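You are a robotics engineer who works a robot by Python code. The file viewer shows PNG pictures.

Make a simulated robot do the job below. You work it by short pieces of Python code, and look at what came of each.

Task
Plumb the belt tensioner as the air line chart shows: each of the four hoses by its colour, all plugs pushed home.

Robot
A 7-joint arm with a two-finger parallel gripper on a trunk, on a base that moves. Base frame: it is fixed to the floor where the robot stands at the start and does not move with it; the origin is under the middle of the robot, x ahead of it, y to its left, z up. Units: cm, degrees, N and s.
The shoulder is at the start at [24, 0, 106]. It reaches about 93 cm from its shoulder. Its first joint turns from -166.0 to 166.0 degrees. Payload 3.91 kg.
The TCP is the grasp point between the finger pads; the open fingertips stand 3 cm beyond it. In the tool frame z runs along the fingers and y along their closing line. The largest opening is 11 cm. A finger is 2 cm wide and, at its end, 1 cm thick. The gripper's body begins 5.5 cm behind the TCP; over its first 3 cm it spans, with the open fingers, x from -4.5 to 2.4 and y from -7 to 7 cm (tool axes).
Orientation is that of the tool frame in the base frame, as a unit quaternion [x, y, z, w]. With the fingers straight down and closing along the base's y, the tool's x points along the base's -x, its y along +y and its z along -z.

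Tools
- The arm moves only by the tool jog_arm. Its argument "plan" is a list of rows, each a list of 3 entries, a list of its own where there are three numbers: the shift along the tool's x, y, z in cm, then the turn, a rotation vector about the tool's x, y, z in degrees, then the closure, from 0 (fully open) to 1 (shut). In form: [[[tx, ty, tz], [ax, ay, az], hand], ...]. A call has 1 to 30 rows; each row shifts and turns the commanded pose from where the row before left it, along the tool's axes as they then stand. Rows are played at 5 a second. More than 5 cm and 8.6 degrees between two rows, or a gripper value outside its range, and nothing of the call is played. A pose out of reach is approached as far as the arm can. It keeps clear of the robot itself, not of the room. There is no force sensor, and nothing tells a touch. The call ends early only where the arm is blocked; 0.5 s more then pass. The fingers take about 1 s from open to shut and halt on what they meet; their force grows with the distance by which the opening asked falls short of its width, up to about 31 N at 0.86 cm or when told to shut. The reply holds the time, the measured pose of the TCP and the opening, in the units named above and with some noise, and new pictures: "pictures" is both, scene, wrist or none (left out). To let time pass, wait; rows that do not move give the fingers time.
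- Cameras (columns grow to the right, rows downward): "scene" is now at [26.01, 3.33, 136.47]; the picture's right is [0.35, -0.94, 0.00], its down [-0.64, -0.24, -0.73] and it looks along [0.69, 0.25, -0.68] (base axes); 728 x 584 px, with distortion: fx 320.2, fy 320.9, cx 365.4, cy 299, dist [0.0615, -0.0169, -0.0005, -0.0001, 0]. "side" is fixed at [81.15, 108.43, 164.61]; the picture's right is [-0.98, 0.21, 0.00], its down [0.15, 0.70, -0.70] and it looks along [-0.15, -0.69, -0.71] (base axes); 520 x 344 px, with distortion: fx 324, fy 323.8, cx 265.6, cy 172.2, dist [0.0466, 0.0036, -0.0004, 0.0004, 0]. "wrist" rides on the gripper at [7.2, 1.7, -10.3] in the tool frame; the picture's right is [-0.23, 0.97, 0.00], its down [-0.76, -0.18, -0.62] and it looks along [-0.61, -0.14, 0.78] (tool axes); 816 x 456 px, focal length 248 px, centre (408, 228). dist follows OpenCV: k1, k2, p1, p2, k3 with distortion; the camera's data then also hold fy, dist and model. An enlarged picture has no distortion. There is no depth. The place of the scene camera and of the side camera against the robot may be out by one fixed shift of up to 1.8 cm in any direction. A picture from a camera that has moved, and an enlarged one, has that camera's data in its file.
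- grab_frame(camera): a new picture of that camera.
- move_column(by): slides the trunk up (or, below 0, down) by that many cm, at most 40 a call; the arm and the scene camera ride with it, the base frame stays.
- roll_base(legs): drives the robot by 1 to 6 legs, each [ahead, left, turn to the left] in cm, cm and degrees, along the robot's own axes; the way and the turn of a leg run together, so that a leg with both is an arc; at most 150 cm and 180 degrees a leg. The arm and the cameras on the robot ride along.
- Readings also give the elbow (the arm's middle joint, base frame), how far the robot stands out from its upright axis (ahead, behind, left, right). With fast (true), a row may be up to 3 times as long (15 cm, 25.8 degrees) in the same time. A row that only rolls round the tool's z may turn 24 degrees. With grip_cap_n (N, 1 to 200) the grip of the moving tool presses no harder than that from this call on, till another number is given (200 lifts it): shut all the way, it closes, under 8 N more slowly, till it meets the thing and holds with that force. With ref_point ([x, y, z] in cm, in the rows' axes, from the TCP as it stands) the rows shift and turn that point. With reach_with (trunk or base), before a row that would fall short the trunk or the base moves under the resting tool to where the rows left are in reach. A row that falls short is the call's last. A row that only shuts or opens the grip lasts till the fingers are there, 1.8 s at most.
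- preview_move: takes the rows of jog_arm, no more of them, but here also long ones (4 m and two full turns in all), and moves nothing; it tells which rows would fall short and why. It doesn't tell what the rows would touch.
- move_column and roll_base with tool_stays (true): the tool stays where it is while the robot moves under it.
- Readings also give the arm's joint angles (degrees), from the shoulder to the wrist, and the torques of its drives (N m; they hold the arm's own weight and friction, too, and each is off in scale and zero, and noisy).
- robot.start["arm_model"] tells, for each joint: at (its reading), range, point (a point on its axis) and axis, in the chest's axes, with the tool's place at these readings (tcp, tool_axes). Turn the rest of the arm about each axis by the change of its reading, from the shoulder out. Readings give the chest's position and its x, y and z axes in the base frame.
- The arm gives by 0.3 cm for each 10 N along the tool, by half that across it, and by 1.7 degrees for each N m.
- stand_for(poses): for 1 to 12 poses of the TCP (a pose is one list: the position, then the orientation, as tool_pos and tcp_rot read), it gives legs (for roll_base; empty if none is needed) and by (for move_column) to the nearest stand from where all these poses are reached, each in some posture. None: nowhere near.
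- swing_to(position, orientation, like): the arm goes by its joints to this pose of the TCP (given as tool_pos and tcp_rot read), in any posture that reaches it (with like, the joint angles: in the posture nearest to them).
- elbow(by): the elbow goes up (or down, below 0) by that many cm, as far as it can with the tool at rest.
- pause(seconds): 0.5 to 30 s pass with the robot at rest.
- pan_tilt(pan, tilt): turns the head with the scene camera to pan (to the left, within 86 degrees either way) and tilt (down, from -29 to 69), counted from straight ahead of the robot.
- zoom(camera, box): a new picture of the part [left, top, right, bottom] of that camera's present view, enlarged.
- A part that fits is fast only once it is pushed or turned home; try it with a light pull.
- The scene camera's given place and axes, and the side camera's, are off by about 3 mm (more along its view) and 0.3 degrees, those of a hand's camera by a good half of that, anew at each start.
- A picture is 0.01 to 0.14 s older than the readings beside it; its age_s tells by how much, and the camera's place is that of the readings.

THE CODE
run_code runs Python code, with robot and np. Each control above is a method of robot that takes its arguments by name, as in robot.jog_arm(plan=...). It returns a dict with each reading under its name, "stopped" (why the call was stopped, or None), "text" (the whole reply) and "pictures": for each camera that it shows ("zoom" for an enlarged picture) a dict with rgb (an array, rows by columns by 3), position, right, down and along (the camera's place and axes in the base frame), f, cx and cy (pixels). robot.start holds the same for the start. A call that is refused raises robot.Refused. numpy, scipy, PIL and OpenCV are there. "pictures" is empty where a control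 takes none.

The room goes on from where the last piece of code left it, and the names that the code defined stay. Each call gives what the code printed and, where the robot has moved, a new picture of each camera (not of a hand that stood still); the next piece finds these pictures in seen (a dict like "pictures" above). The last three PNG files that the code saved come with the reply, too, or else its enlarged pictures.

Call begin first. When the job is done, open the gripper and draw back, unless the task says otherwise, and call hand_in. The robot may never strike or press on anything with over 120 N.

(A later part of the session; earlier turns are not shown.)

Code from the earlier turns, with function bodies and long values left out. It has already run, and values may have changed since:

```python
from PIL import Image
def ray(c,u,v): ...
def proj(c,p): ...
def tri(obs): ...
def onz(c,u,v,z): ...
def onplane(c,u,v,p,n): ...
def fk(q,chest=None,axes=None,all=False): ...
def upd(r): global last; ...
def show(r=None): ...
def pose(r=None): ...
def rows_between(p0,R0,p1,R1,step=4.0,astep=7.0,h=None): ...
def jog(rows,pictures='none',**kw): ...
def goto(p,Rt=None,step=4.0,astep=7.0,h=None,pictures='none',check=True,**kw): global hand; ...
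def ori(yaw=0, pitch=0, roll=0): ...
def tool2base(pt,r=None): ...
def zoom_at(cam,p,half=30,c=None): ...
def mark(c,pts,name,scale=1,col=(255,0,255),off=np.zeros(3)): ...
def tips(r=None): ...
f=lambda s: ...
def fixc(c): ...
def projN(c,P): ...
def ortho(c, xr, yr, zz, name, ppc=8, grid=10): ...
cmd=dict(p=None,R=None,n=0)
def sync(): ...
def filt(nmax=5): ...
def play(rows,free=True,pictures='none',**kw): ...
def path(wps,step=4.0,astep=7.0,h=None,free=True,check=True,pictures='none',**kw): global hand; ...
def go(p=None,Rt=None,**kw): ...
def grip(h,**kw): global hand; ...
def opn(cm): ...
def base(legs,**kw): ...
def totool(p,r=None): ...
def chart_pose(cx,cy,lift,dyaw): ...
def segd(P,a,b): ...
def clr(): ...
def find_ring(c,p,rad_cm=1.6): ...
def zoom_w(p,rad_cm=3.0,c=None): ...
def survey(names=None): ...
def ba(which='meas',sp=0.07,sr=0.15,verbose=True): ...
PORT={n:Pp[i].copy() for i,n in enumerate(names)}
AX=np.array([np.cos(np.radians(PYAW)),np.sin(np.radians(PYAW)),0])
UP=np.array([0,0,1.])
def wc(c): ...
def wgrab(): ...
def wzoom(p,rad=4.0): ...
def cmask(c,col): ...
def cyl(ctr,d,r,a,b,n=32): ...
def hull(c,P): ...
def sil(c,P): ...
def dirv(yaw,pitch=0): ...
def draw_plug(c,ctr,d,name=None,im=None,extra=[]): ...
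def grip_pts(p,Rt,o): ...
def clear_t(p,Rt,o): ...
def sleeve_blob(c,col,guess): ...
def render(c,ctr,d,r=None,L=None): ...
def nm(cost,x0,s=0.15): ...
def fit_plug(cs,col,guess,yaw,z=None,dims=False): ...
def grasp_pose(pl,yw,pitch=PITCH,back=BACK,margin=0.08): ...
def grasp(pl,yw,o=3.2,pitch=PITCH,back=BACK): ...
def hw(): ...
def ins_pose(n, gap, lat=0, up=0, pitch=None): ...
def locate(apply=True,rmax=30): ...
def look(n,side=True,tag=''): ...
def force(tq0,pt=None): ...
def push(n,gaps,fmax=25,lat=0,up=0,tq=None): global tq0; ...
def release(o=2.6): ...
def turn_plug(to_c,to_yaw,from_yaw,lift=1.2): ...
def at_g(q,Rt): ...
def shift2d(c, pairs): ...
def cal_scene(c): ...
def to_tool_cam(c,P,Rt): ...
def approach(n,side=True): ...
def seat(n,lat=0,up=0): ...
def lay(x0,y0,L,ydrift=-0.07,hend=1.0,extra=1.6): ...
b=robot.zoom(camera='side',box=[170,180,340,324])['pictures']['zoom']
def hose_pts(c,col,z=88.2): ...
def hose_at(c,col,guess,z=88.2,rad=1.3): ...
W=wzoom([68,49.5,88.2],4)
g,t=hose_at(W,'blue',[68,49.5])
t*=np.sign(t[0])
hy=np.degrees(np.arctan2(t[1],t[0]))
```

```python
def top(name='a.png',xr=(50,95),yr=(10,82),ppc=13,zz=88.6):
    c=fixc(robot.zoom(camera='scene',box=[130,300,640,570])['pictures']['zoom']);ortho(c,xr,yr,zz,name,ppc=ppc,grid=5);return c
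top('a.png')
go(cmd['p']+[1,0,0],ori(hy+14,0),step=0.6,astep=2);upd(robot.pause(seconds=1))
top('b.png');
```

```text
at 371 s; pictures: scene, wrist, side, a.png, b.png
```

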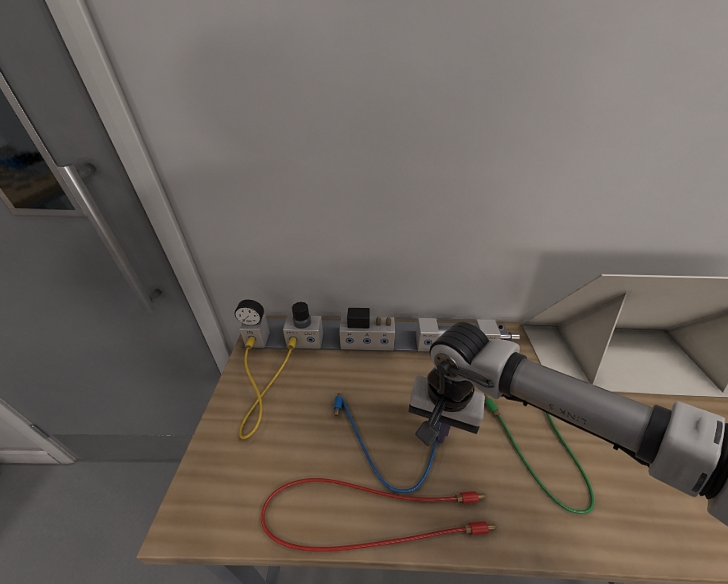

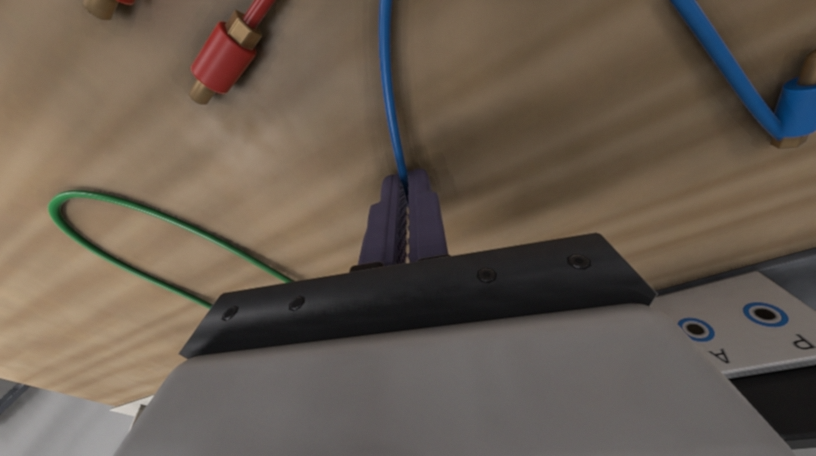

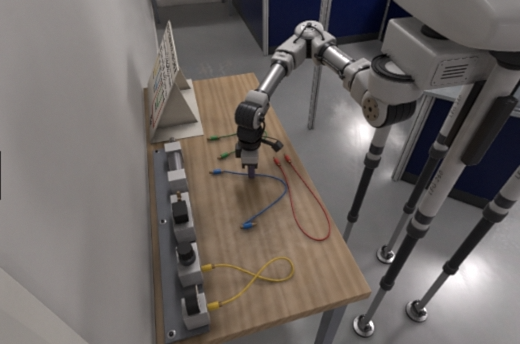

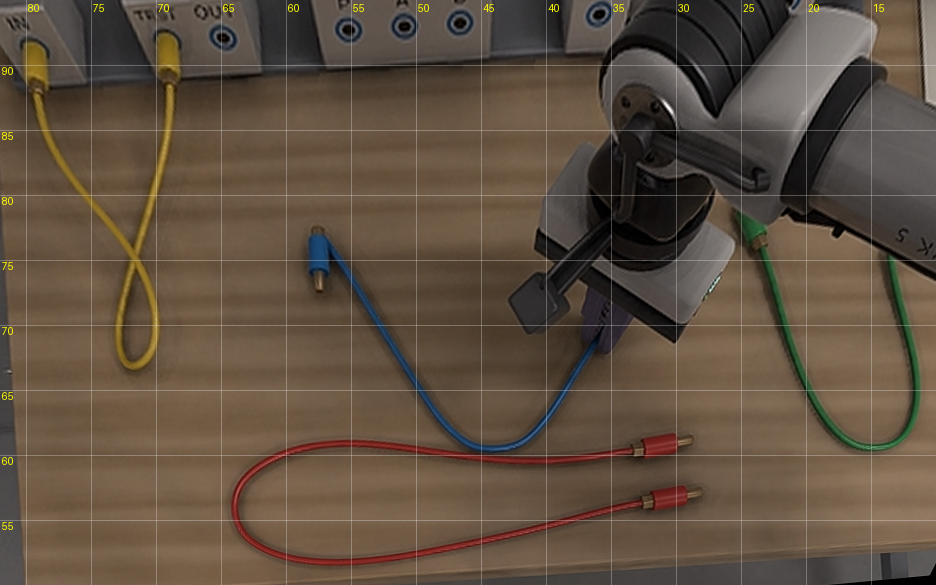

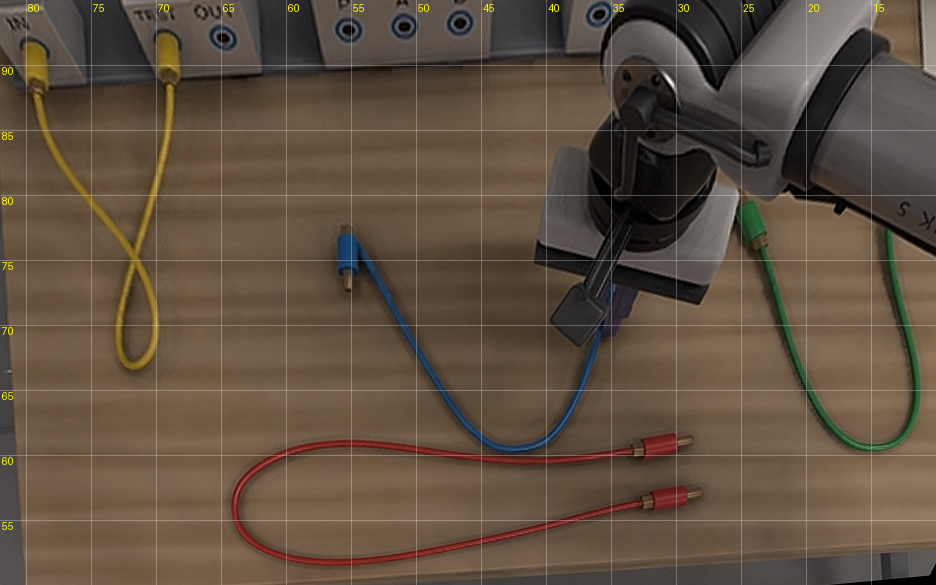

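```python
go(cmd['p']-UP*0.35,None,step=0.5)
grip(opn(1.4));grip(opn(2.4));go(cmd['p']+UP*5,None,step=2)
go([70.5,51.5,96],ori(25,0))
W=wzoom([72,52.5,88.2],5);g,t=hose_at(W,'blue',[70.5,51.3]);t*=np.sign(t[0]);hy=np.degrees(np.arctan2(t[1],t[0]));print(g,hy)
mark(W,[[g[0],g[1],88.2]],'a.png');show()
```

```text
[70.82 50.68] 29.357680520916347
t 376.4 pos [70.51, 51.54, 95.95] rot [-0.215, 0.977, 0.002, 0.003] open 2.46 stopped None
  q [55.2, 98.9, -93.7, 133.0, -86.1, 81.0, -127.3] tq [-1.21, 13.04, 7.17, -0.83, -0.01, 0.02, 0.02] elbow [59.33, 17.78, 122.05] base [11.81, 44.32, 0.4] chest [25.88, 44.52, 116.41]
at 376 s; pictures: scene, wrist, side, a.png
```

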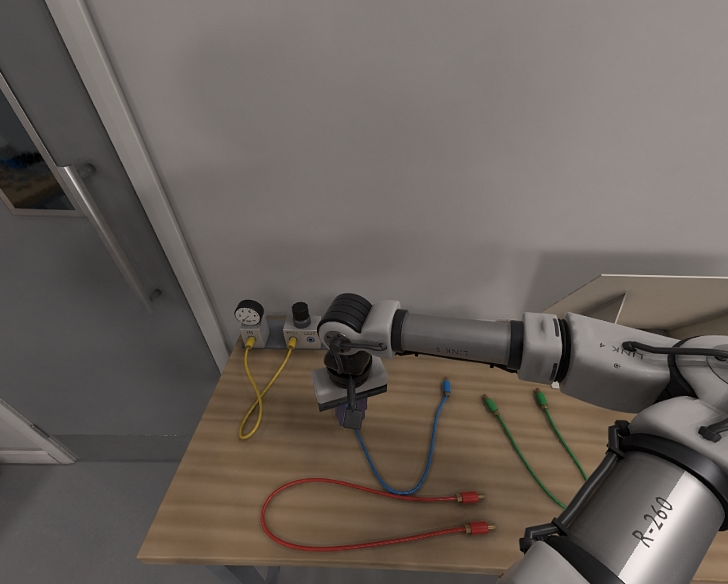

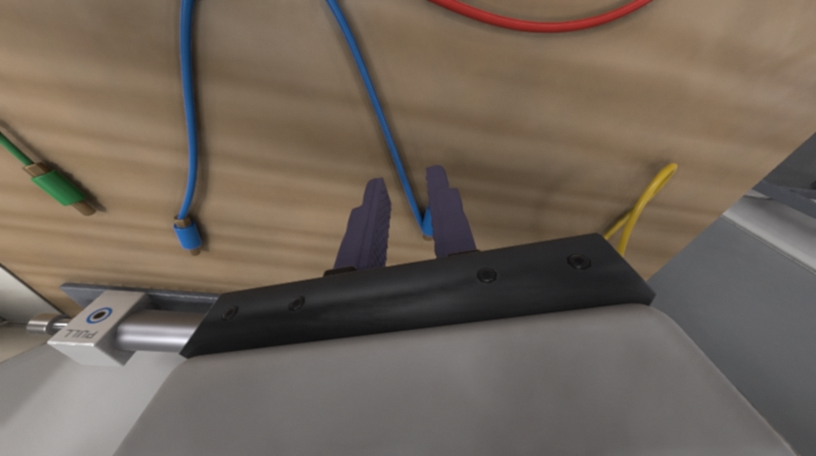

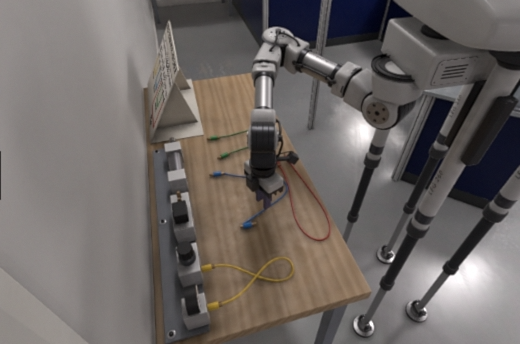

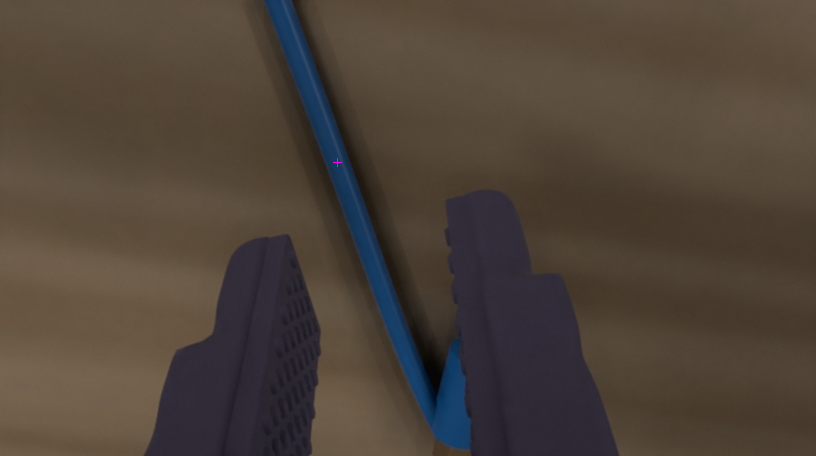

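```python
go([g[0],g[1],92.3],ori(hy,0),h=opn(2.0));go([g[0],g[1],91.05],None,step=0.7)
grip(1.0,grip_cap_n=15);show()
gl=np.array([0,0,2.8])
path([at_g([g[0]+1,g[1]+0.5,96],ori(hy,0))],step=1.0);upd(robot.pause(seconds=1.5))
b=zoom_at('side',[75,53,93],35);Image.fromarray(b['rgb']).resize((1040,694),Image.BICUBIC).save('b.png')
```

```text
t 379.9 pos [70.7, 50.64, 91.12] rot [-0.256, 0.967, 0.0, 0.003] open 0.42 stopped None
  q [55.5, 94.9, -101.0, 132.1, -93.9, 78.4, -132.8] tq [-0.34, 13.44, 7.38, 0.41, 0.04, -0.02, -0.01] elbow [58.94, 17.22, 119.06] base [11.81, 44.32, 0.4] chest [25.96, 44.62, 116.48]
at 384 s; pictures: scene, wrist, side, b.png
```

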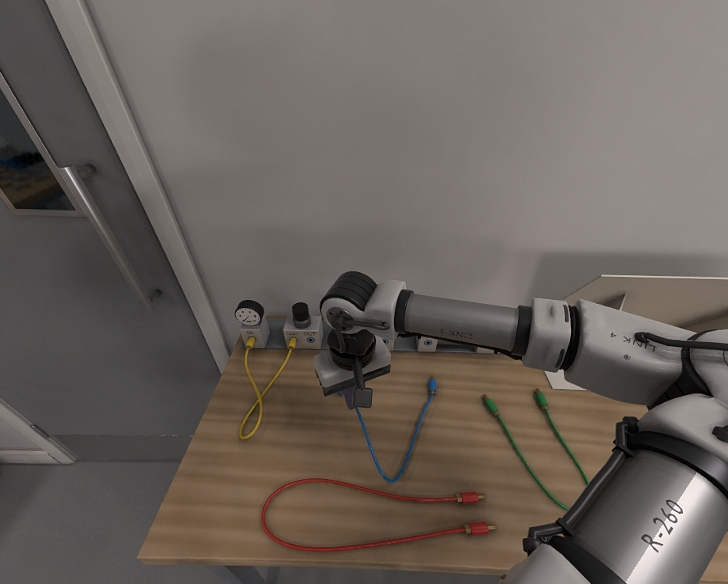

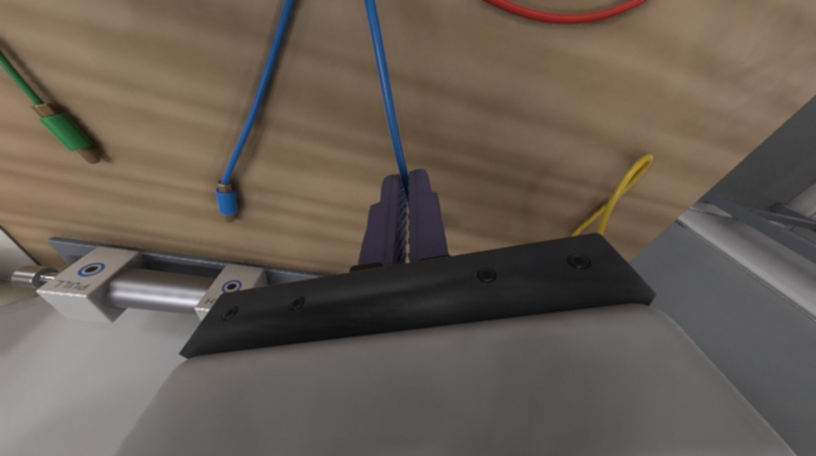

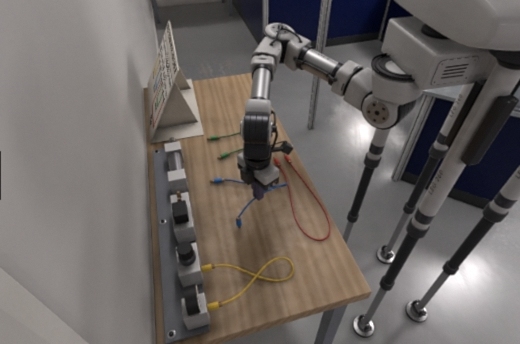

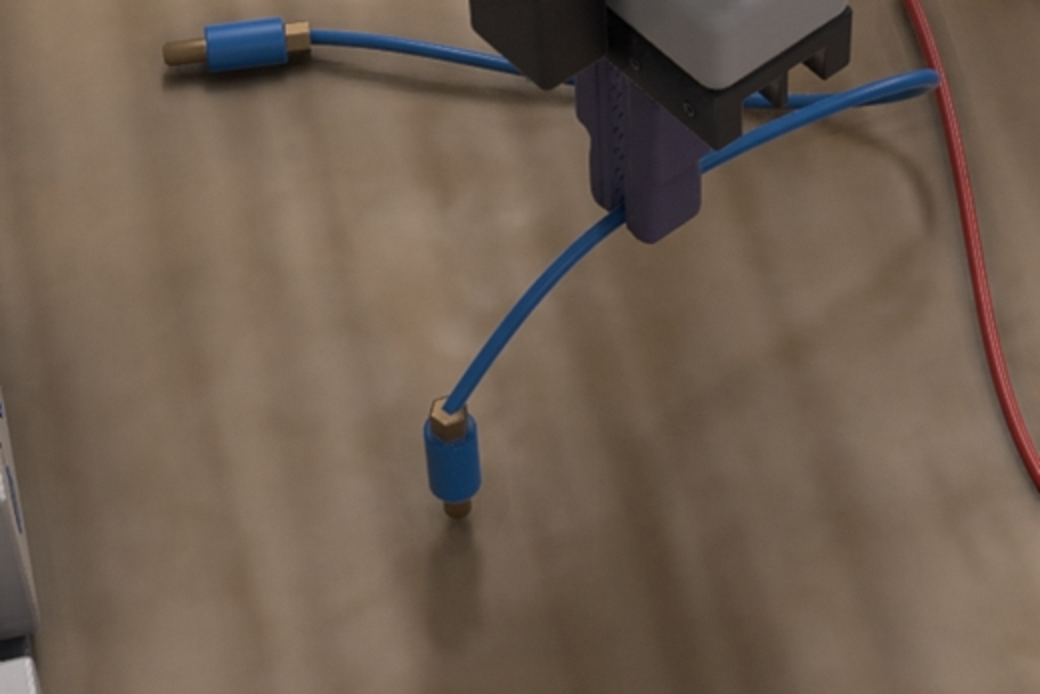

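```python
path([at_g([g[0]+5,g[1]+2.5,98.5],ori(hy-8,0))],step=1.0);upd(robot.pause(seconds=1.5))
b=zoom_at('side',[79,55,93],35);Image.fromarray(b['rgb']).resize((1040,694),Image.BICUBIC).save('a.png')
R_=ori(hy-10,0)
path([at_g([g[0]+4.2,g[1]+2.3,96],R_),at_g([g[0]+2,g[1]+1.9,94.5],R_),at_g([g[0]+0.2,g[1]+1.5,91.5],R_),at_g([g[0]-0.8,g[1]+1.3,88.5],R_)],step=0.6);upd(robot.pause(seconds=1))
b=zoom_at('side',[76,54,90],35);Image.fromarray(b['rgb']).resize((1040,694),Image.BICUBIC).save('b.png')
```

```text
at 393 s; pictures: scene, wrist, side, a.png, b.png
```

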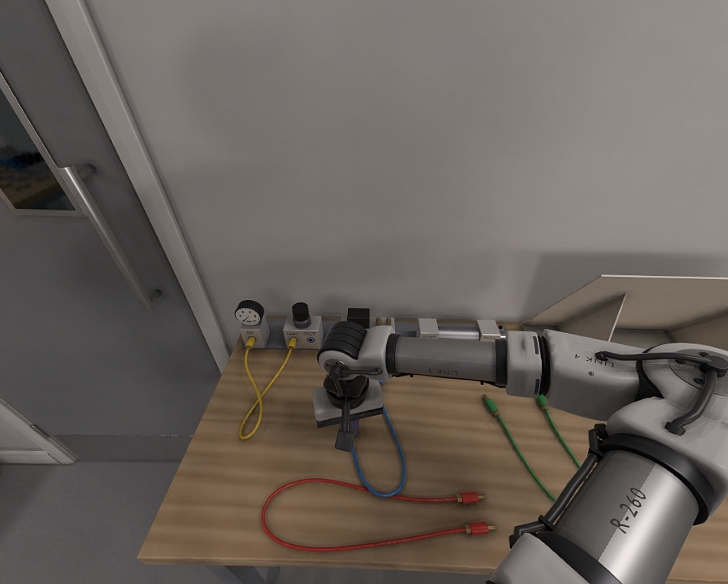

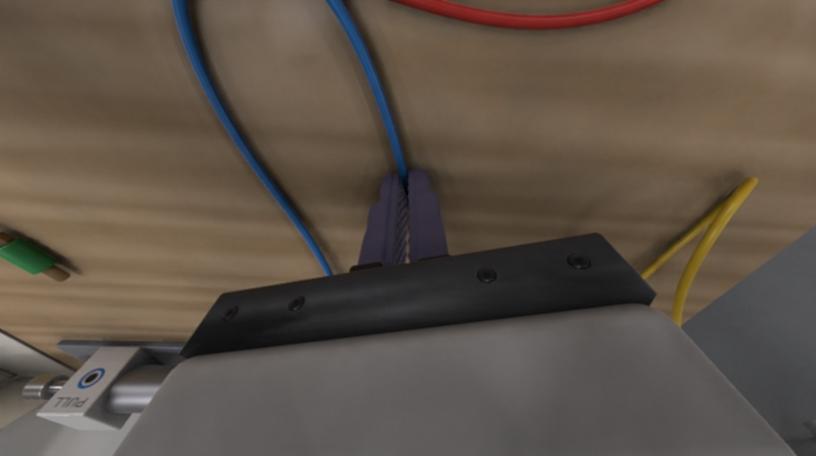

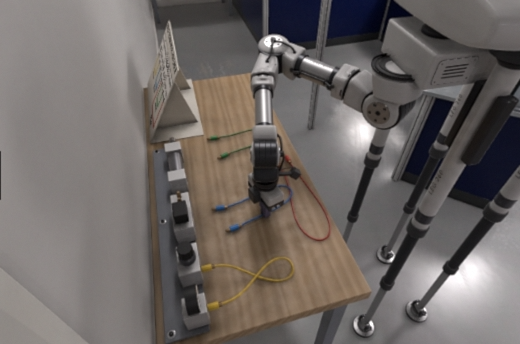

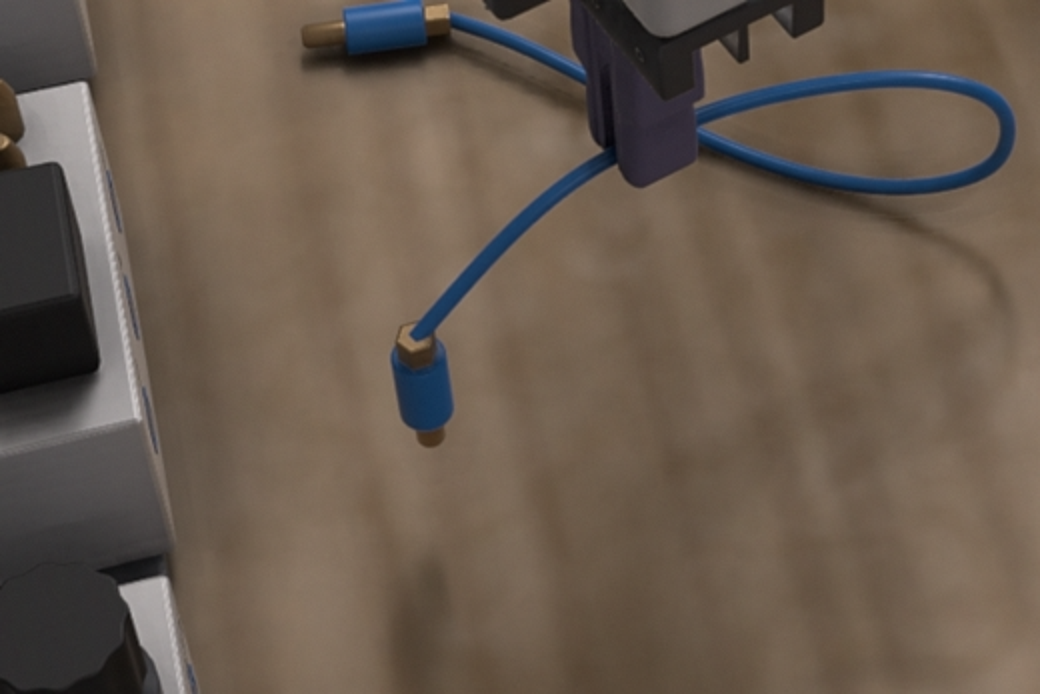

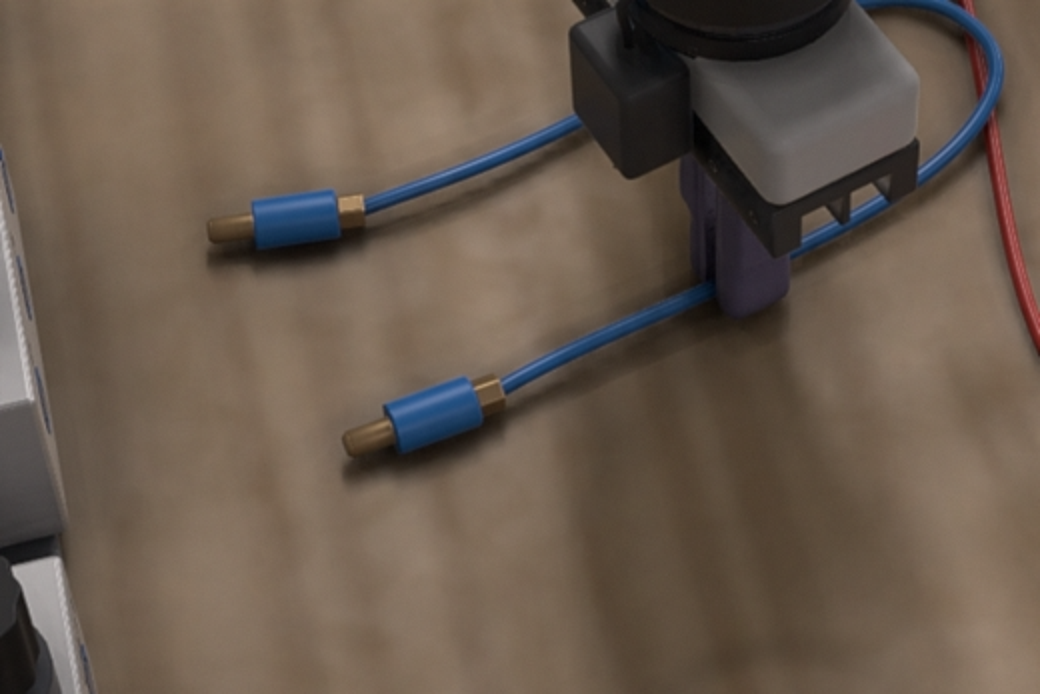

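```python
go(cmd['p']-UP*0.2,None,step=0.5)
grip(opn(1.2));upd(robot.pause(seconds=1));grip(opn(3.0));upd(robot.pause(seconds=1))
go(cmd['p']+UP*3,None,step=1.5)
go([77,55,95.5],ori(10,15),h=opn(5),step=2);upd(robot.pause(seconds=1))
W=wgrab();ortho(W,(72,90),(42,66),88.7,'b.png',ppc=30,grid=2)
Y=wzoom([79,55.5,88.7],4)
pl,yw=fit_plug([Y],'blue',[79,55.5],15)
draw_plug(Y,pl,dirv(yw),'a.png');print(clear_t(*grasp_pose(pl,yw),3.2))
```

```text
fit [79.31 55.08] yaw 11.5 [] cost 0.079
(8.55, 0.11)
at 400 s; pictures: scene, wrist, side, b.png, a.png
```

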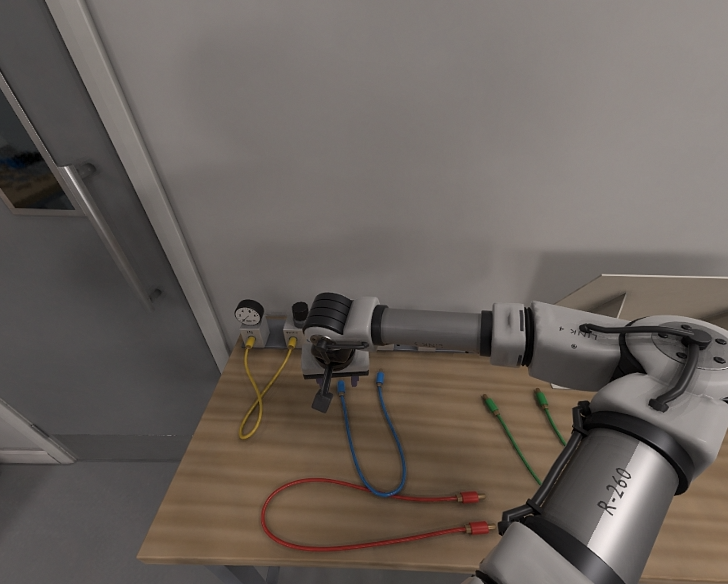

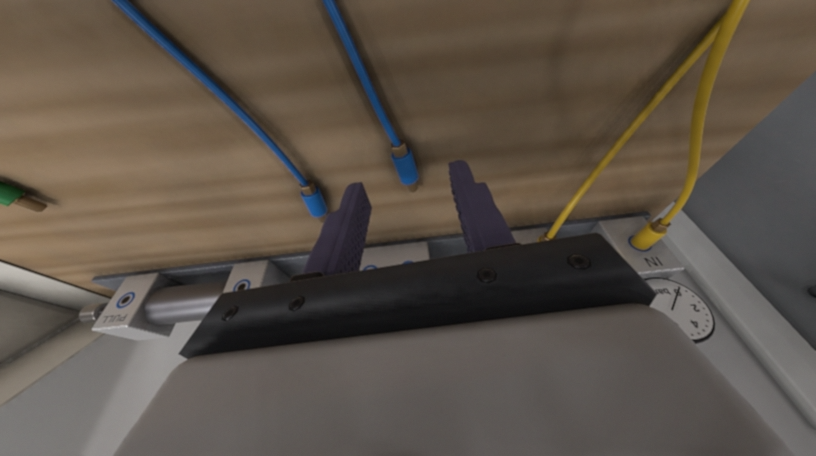

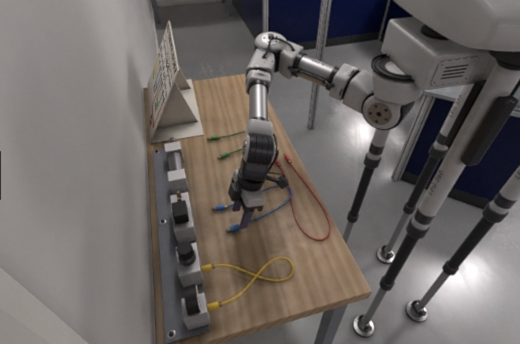

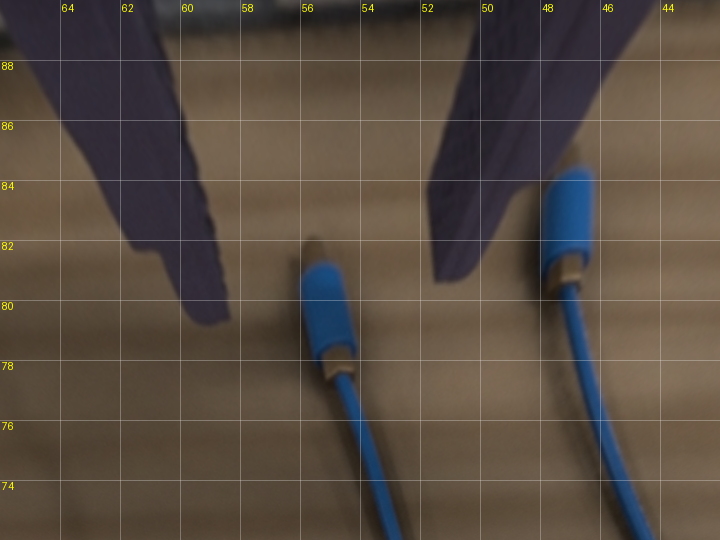

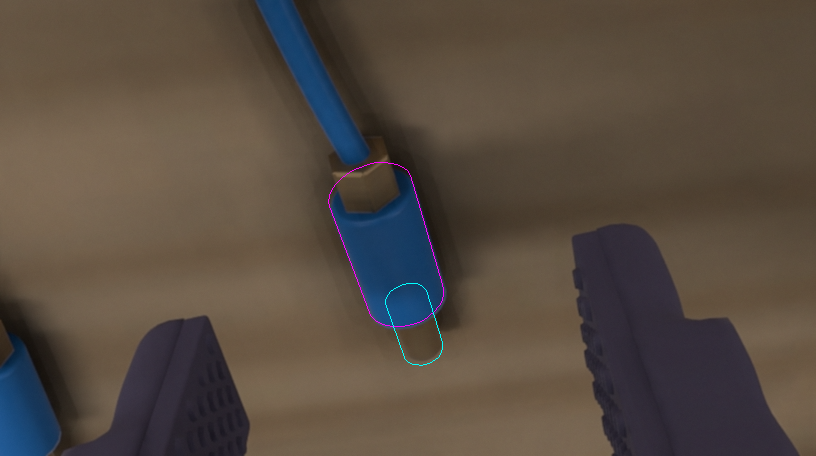

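```python
grasp(pl,yw)
H=approach('OUT')
```

```text
t 402.3 pos [78.16, 54.82, 91.2] rot [-0.098, 0.98, 0.018, 0.173] open 3.22 stopped None
  q [49.8, 95.4, -102.2, 129.8, -113.4, 70.8, -105.8] tq [-0.67, 13.47, 7.78, 0.07, -0.4, -0.2, 0.0] elbow [61.71, 19.54, 118.58] base [11.81, 44.32, 0.4] chest [25.9, 44.56, 115.95]
t 404.5 pos [78.17, 54.83, 91.2] rot [-0.098, 0.98, 0.018, 0.173] open 1.37 stopped None
  q [49.8, 95.4, -102.2, 129.8, -113.4, 70.8, -105.8] tq [-0.14, 14.0, 7.74, 0.29, -0.3, -0.11, -0.04] elbow [61.71, 19.54, 118.58] base [11.81, 44.32, 0.4] chest [25.9, 44.56, 115.95]
{'c': array([-0.24,  0.  ,  2.76]), 'd': array([-0.94,  0.  ,  0.34])}
locate ['P', 'A', 'B'] err [-0.07 -0.05  0.08 -0.05 -0.01 -0.03] cost 0.4
locate ['P', 'A', 'B'] err [-0.05  0.01  0.06 -0.03 -0.   -0.03] cost 0.2
t 409.1 pos [85.38, 63.28, 94.45] rot [-0.036, 0.984, 0.005, 0.173] open 1.37 stopped None
  q [32.2, 94.8, -97.9, 111.6, -108.3, 76.5, -101.0] tq [-0.63, 15.72, 8.84, -0.37, -0.32, -0.18, -0.04] elbow [68.26, 28.54, 119.17] base [11.81, 44.32, 0.4] chest [25.9, 44.69, 116.82]
at 409 s; pictures: scene, wrist, side, a.png, b.png
```

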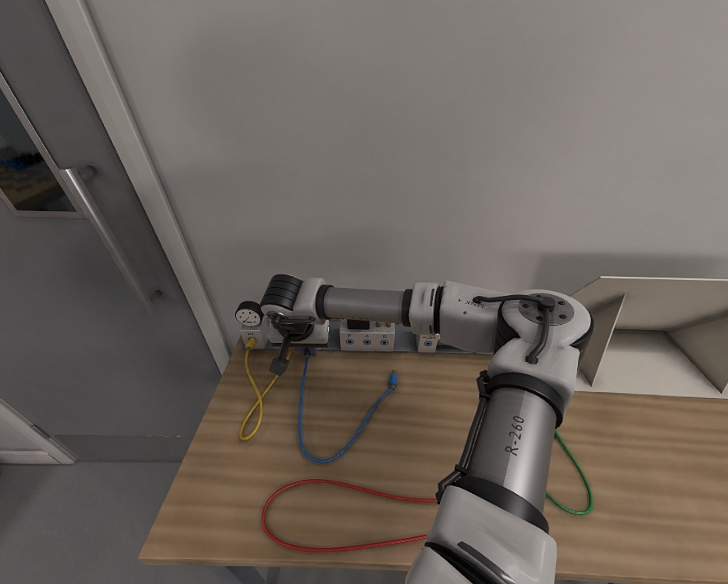

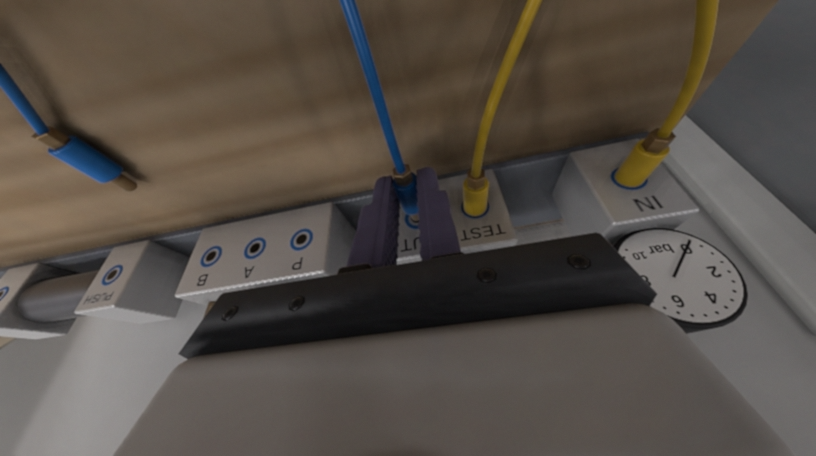

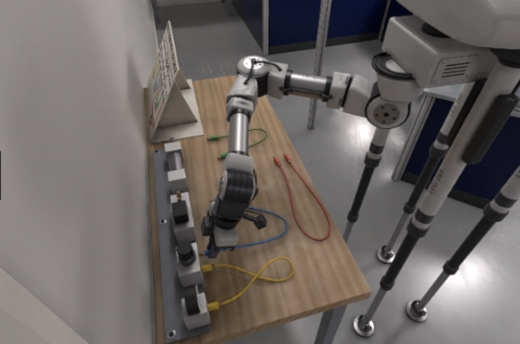

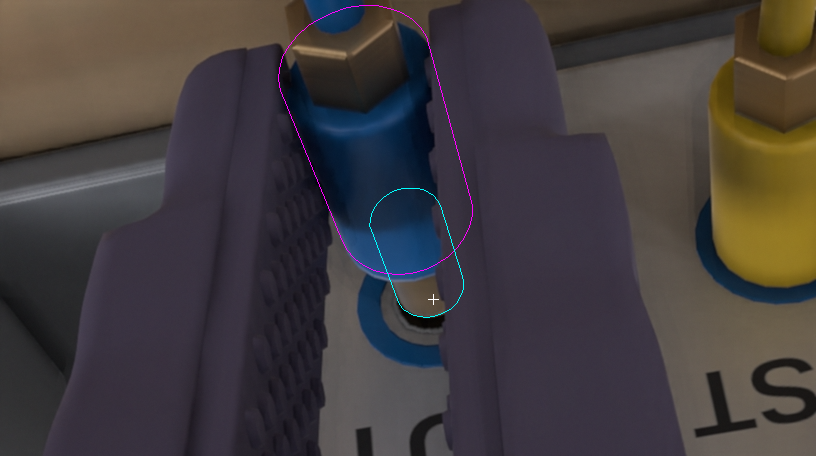

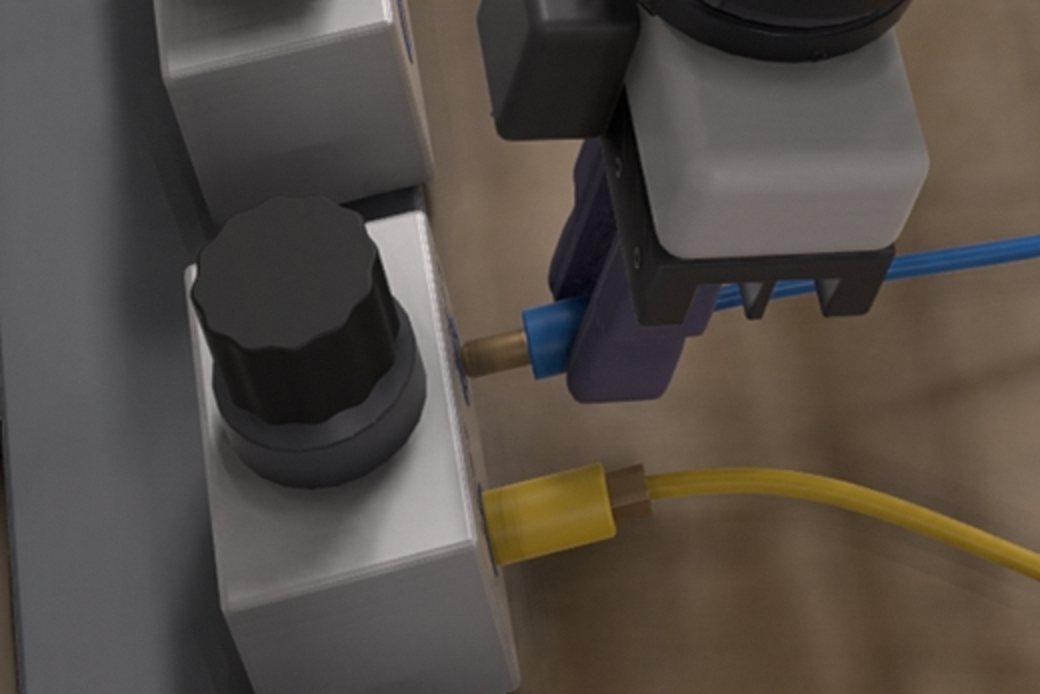

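```python
ok=seat('OUT');print(ok)
if ok:
    release()
    b=zoom_at('side',PORT['OUT']-AX*2,29);Image.fromarray(b['rgb']).resize((1040,694),Image.BICUBIC).save('b.png')
    go([79.5,46,96],ori(0,15),h=opn(5),step=2.5);upd(robot.pause(seconds=1))
    Y=wzoom([82,44.5,88.7],4.5)
    pl,yw=fit_plug([Y],'blue',[82,44.5],0)
    draw_plug(Y,pl,dirv(yw),'a.png');print(clear_t(*grasp_pose(pl,yw),3.2))
else: look('OUT')
```

```text
gap 0.00 F [ 0.61 -1.08  0.16] dev [-0.02  0.01 -0.14] open 1.37
gap -0.25 F [ 2.41 -0.73  1.09] dev [-0.03  0.   -0.  ] open 1.37
gap -0.50 F [ 4.07 -0.24 -0.01] dev [-0.07  0.04  0.02] open 1.37
gap -0.70 F [ 4.59 -0.24  0.47] dev [-0.18  0.04  0.03] open 1.37
gap -1.00 F [8.26 0.33 0.49] dev [-0.31  0.1  -0.  ] open 1.37
gap -1.30 F [14.28  1.46 -2.16] dev [-0.47  0.01 -0.07] open 1.37
gap -1.60 F [12.27  0.99 -1.8 ] dev [-0.53  0.09 -0.09] open 1.37
gap -1.90 F [16.38  1.04  0.46] dev [-0.66  0.1   0.1 ] open 1.3
gap -2.10 F [21.43  0.74  0.02] dev [-0.84  0.1   0.12] open 1.3
gap -2.30 F [25.73  1.22  0.28] dev [-1.01  0.09  0.13] open 1.32
depth 1.29
gap -1.80 F [15.05  1.12 -1.69] dev [-0.53  0.1   0.12] open 1.32
gap -1.29 F [ 2.83 -0.91 -0.55] dev [-0.05  0.08  0.08] open 1.32
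gap -1.04 F [-4.35 -1.86  0.77] dev [0.18 0.08 0.07] open 1.32
gap -1.70 F [ 9.17  0.24 -1.98] dev [-0.46  0.09  0.09] open 1.33
gap -2.05 F [18.03  0.26 -1.46] dev [-0.79  0.1   0.12] open 1.34
gap -1.32 F [ 2.4  -0.35 -1.19] dev [-0.08  0.09  0.08] open 1.34
True
fit [82.67 44.14] yaw -1.4 [] cost 0.076
(6.2, 0.11)
at 428 s; pictures: scene, wrist, side, b.png, a.png
```

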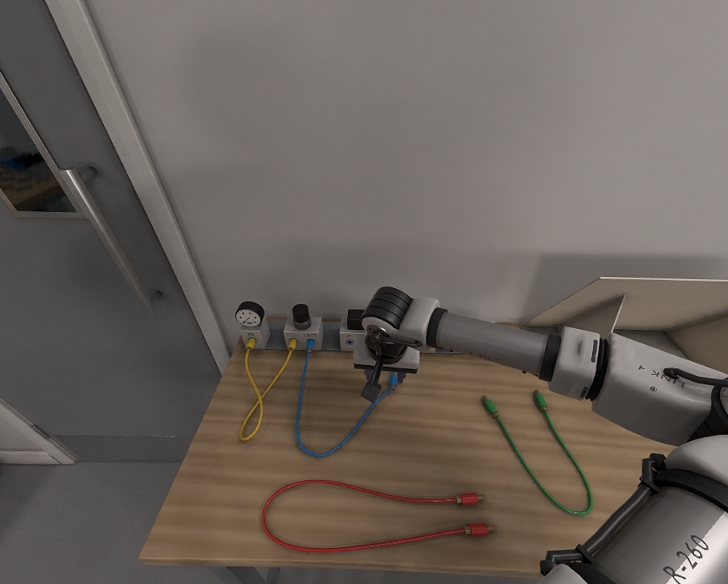

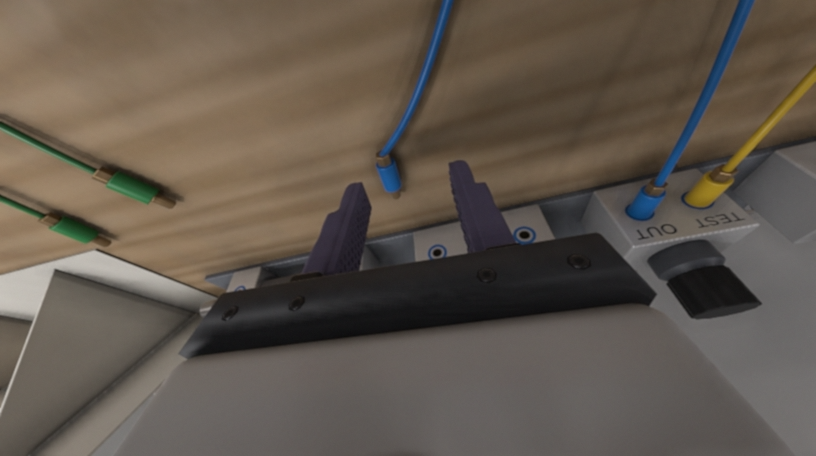

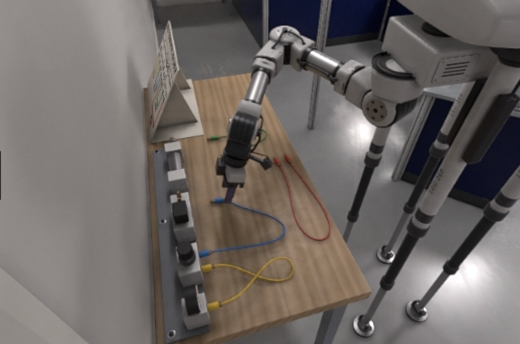

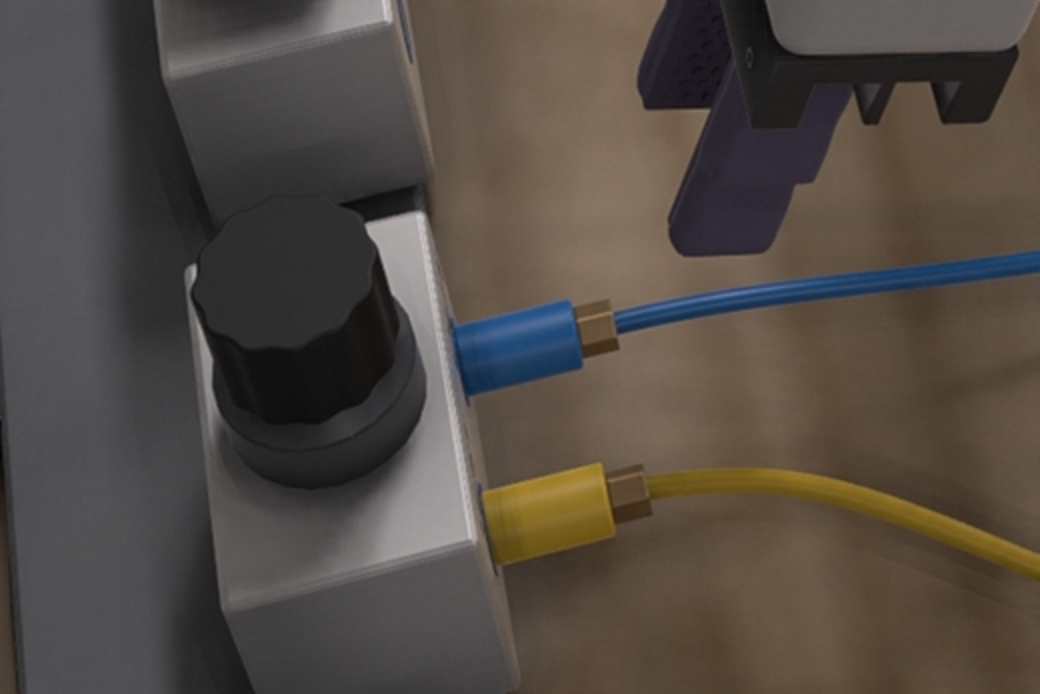

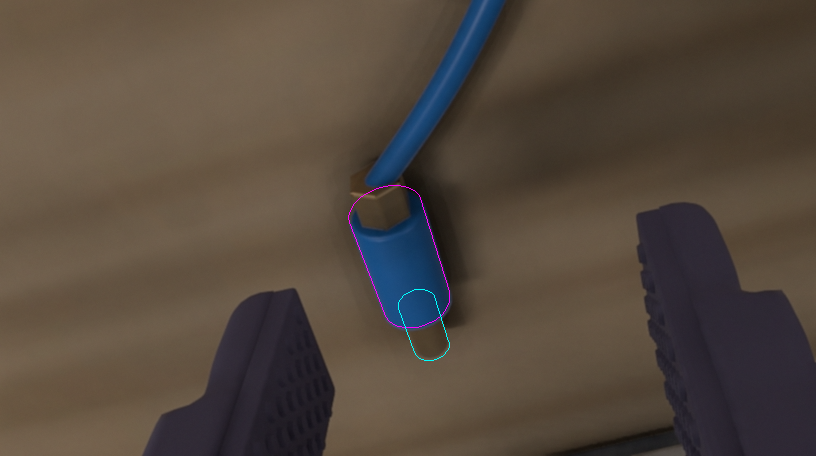

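```python
grasp(pl,yw)
H=approach('P')
```

```text
t 430.0 pos [81.5, 44.26, 91.2] rot [0.011, 0.985, -0.003, 0.171] open 3.23 stopped None
  q [62.4, 92.4, -102.1, 125.5, -114.0, 71.2, -110.2] tq [0.08, 13.78, 7.58, 0.46, -0.39, -0.23, -0.04] elbow [55.85, 14.59, 117.91] base [11.81, 44.32, 0.4] chest [25.87, 44.53, 117.05]
t 432.3 pos [81.51, 44.24, 91.19] rot [0.011, 0.984, -0.003, 0.176] open 1.38 stopped None
  q [62.6, 92.4, -102.2, 125.8, -114.6, 71.0, -109.8] tq [-0.28, 14.19, 8.12, 0.55, -0.3, -0.11, -0.02] elbow [55.38, 14.36, 117.92] base [11.81, 44.32, 0.4] chest [25.88, 44.53, 117.05]
{'c': array([-0.24,  0.  ,  2.76]), 'd': array([-0.94, -0.  ,  0.34])}
locate ['B', 'PUSH'] err [-0.05 -0.11 -0.03  0.1   0.01 -0.07] cost 1.0
locate ['B', 'PUSH'] err [-0.03  0.06  0.02 -0.06 -0.    0.01] cost 0.3
t 436.1 pos [86.1, 54.33, 94.3] rot [-0.036, 0.984, 0.003, 0.175] open 1.37 stopped None
  q [45.5, 94.4, -97.3, 116.1, -108.6, 74.2, -109.7] tq [-0.42, 15.13, 8.84, -0.41, -0.3, -0.11, 0.02] elbow [63.46, 21.47, 118.84] base [11.81, 44.32, 0.4] chest [25.85, 44.45, 116.53]
at 436 s; pictures: scene, wrist, side, a.png, b.png
```

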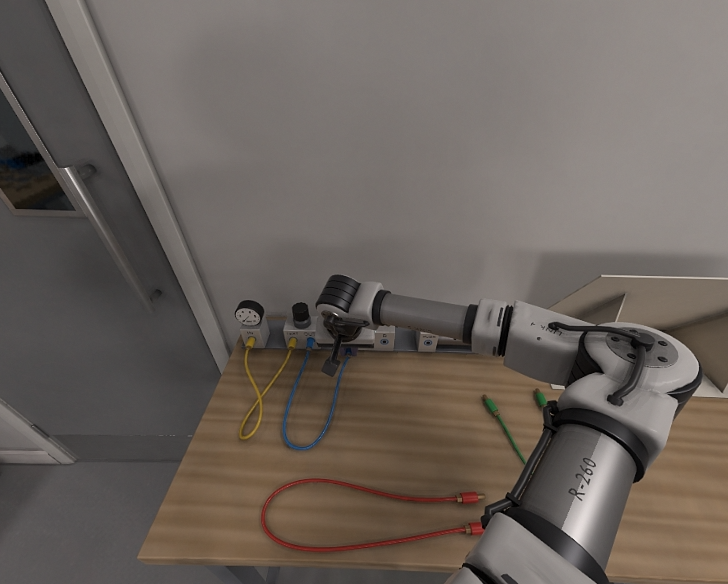

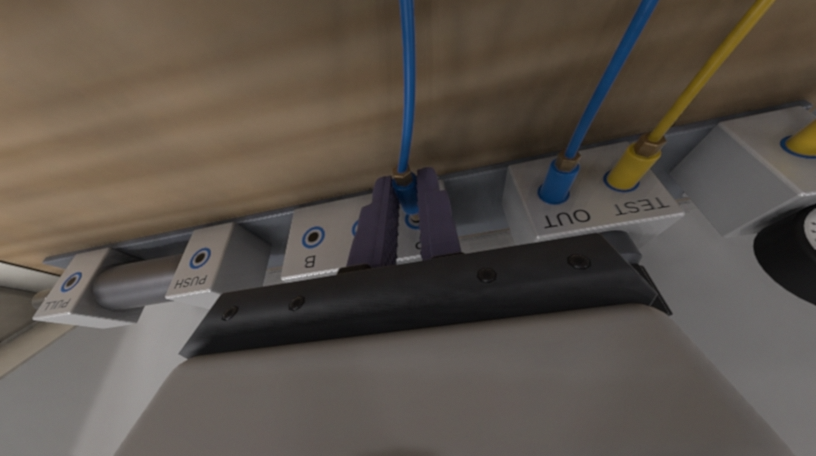

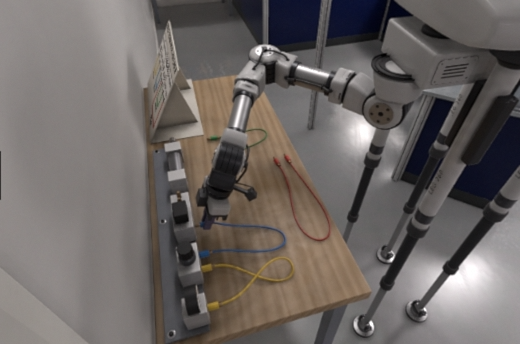

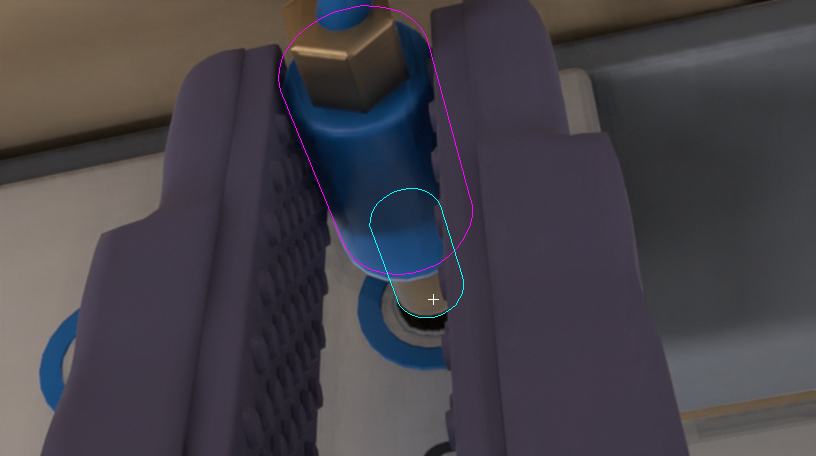

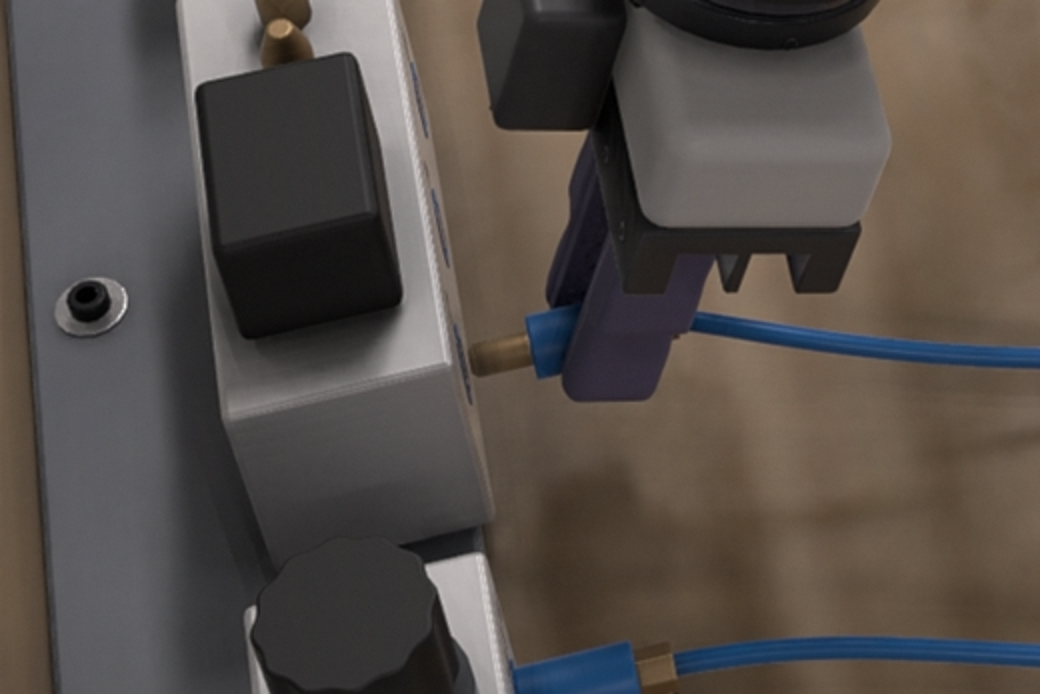

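```python
ok=seat('P');print(ok)
if ok:
    release()
    b=zoom_at('side',PORT['P']-AX*2,29);Image.fromarray(b['rgb']).resize((1040,694),Image.BICUBIC).save('b.png')
    go([77,48,103],ori(4,15),step=3)
    base([[-4,-16,0]])
    go([76.5,24.5,96],ori(10,15),h=opn(5),step=2.5);locate()
    Y=wzoom([79,25,88.7],4.5)
    pl,yw=fit_plug([Y],'green',[79,25],15)
    draw_plug(Y,pl,dirv(yw),'a.png');print(clear_t(*grasp_pose(pl,yw),3.2));show()
else: look('P')
```

```text
gap 0.00 F [ 0.25  0.39 -0.36] dev [ 0.04  0.02 -0.13] open 1.37
gap -0.25 F [ 1.59 -0.03  0.94] dev [-0.03 -0.04 -0.12] open 1.37
gap -0.50 F [4.78 0.61 0.6 ] dev [-0.09 -0.04  0.04] open 1.37
gap -0.70 F [4.31 0.95 0.  ] dev [-0.06  0.17 -0.15] open 1.37
gap -1.00 F [7.23 0.86 0.52] dev [-0.35  0.07 -0.04] open 1.37
gap -1.30 F [11.45  1.77  0.33] dev [-0.47  0.06  0.  ] open 1.37
gap -1.60 F [15.9   2.32  0.33] dev [-0.61  0.1   0.07] open 1.37
gap -1.90 F [14.66  1.78  0.5 ] dev [-0.48  0.07  0.  ] open 1.37
gap -2.10 F [20.16  2.17  0.12] dev [-0.67  0.08  0.01] open 1.37
gap -2.30 F [24.74  2.54  0.45] dev [-0.86  0.08  0.02] open 1.37
depth 1.44
gap -1.80 F [12.8   1.69  0.81] dev [-0.37  0.07  0.  ] open 1.37
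gap -1.44 F [5.32 1.4  1.01] dev [-0.03  0.07 -0.02] open 1.37
gap -1.19 F [-1.51  0.51  0.93] dev [ 0.2   0.06 -0.05] open 1.37
gap -1.70 F [ 7.91  1.43 -1.28] dev [-0.29  0.06 -0.03] open 1.37
gap -2.05 F [16.87  1.88  0.14] dev [-0.62  0.07 -0.01] open 1.37
gap -1.47 F [4.88 0.96 0.55] dev [-0.06  0.07 -0.03] open 1.37
True
base [7.95, 28.48, 0.2] None
few rings []
fit [78.39 24.42] yaw 22.2 [] cost 0.066
(10.51, 0.11)
t 456.6 pos [76.59, 24.52, 96.09] rot [-0.085, 0.988, 0.011, 0.129] open 4.95 stopped None
  q [69.7, 94.9, -93.7, 124.4, -98.7, 73.8, -133.2] tq [-0.51, 14.62, 8.34, -0.13, -0.12, -0.15, 0.02] elbow [47.87, -3.78, 119.38] base [7.94, 28.45, 0.2] chest [22.09, 28.67, 116.61]
at 457 s; pictures: scene, wrist, side, b.png, a.png
```

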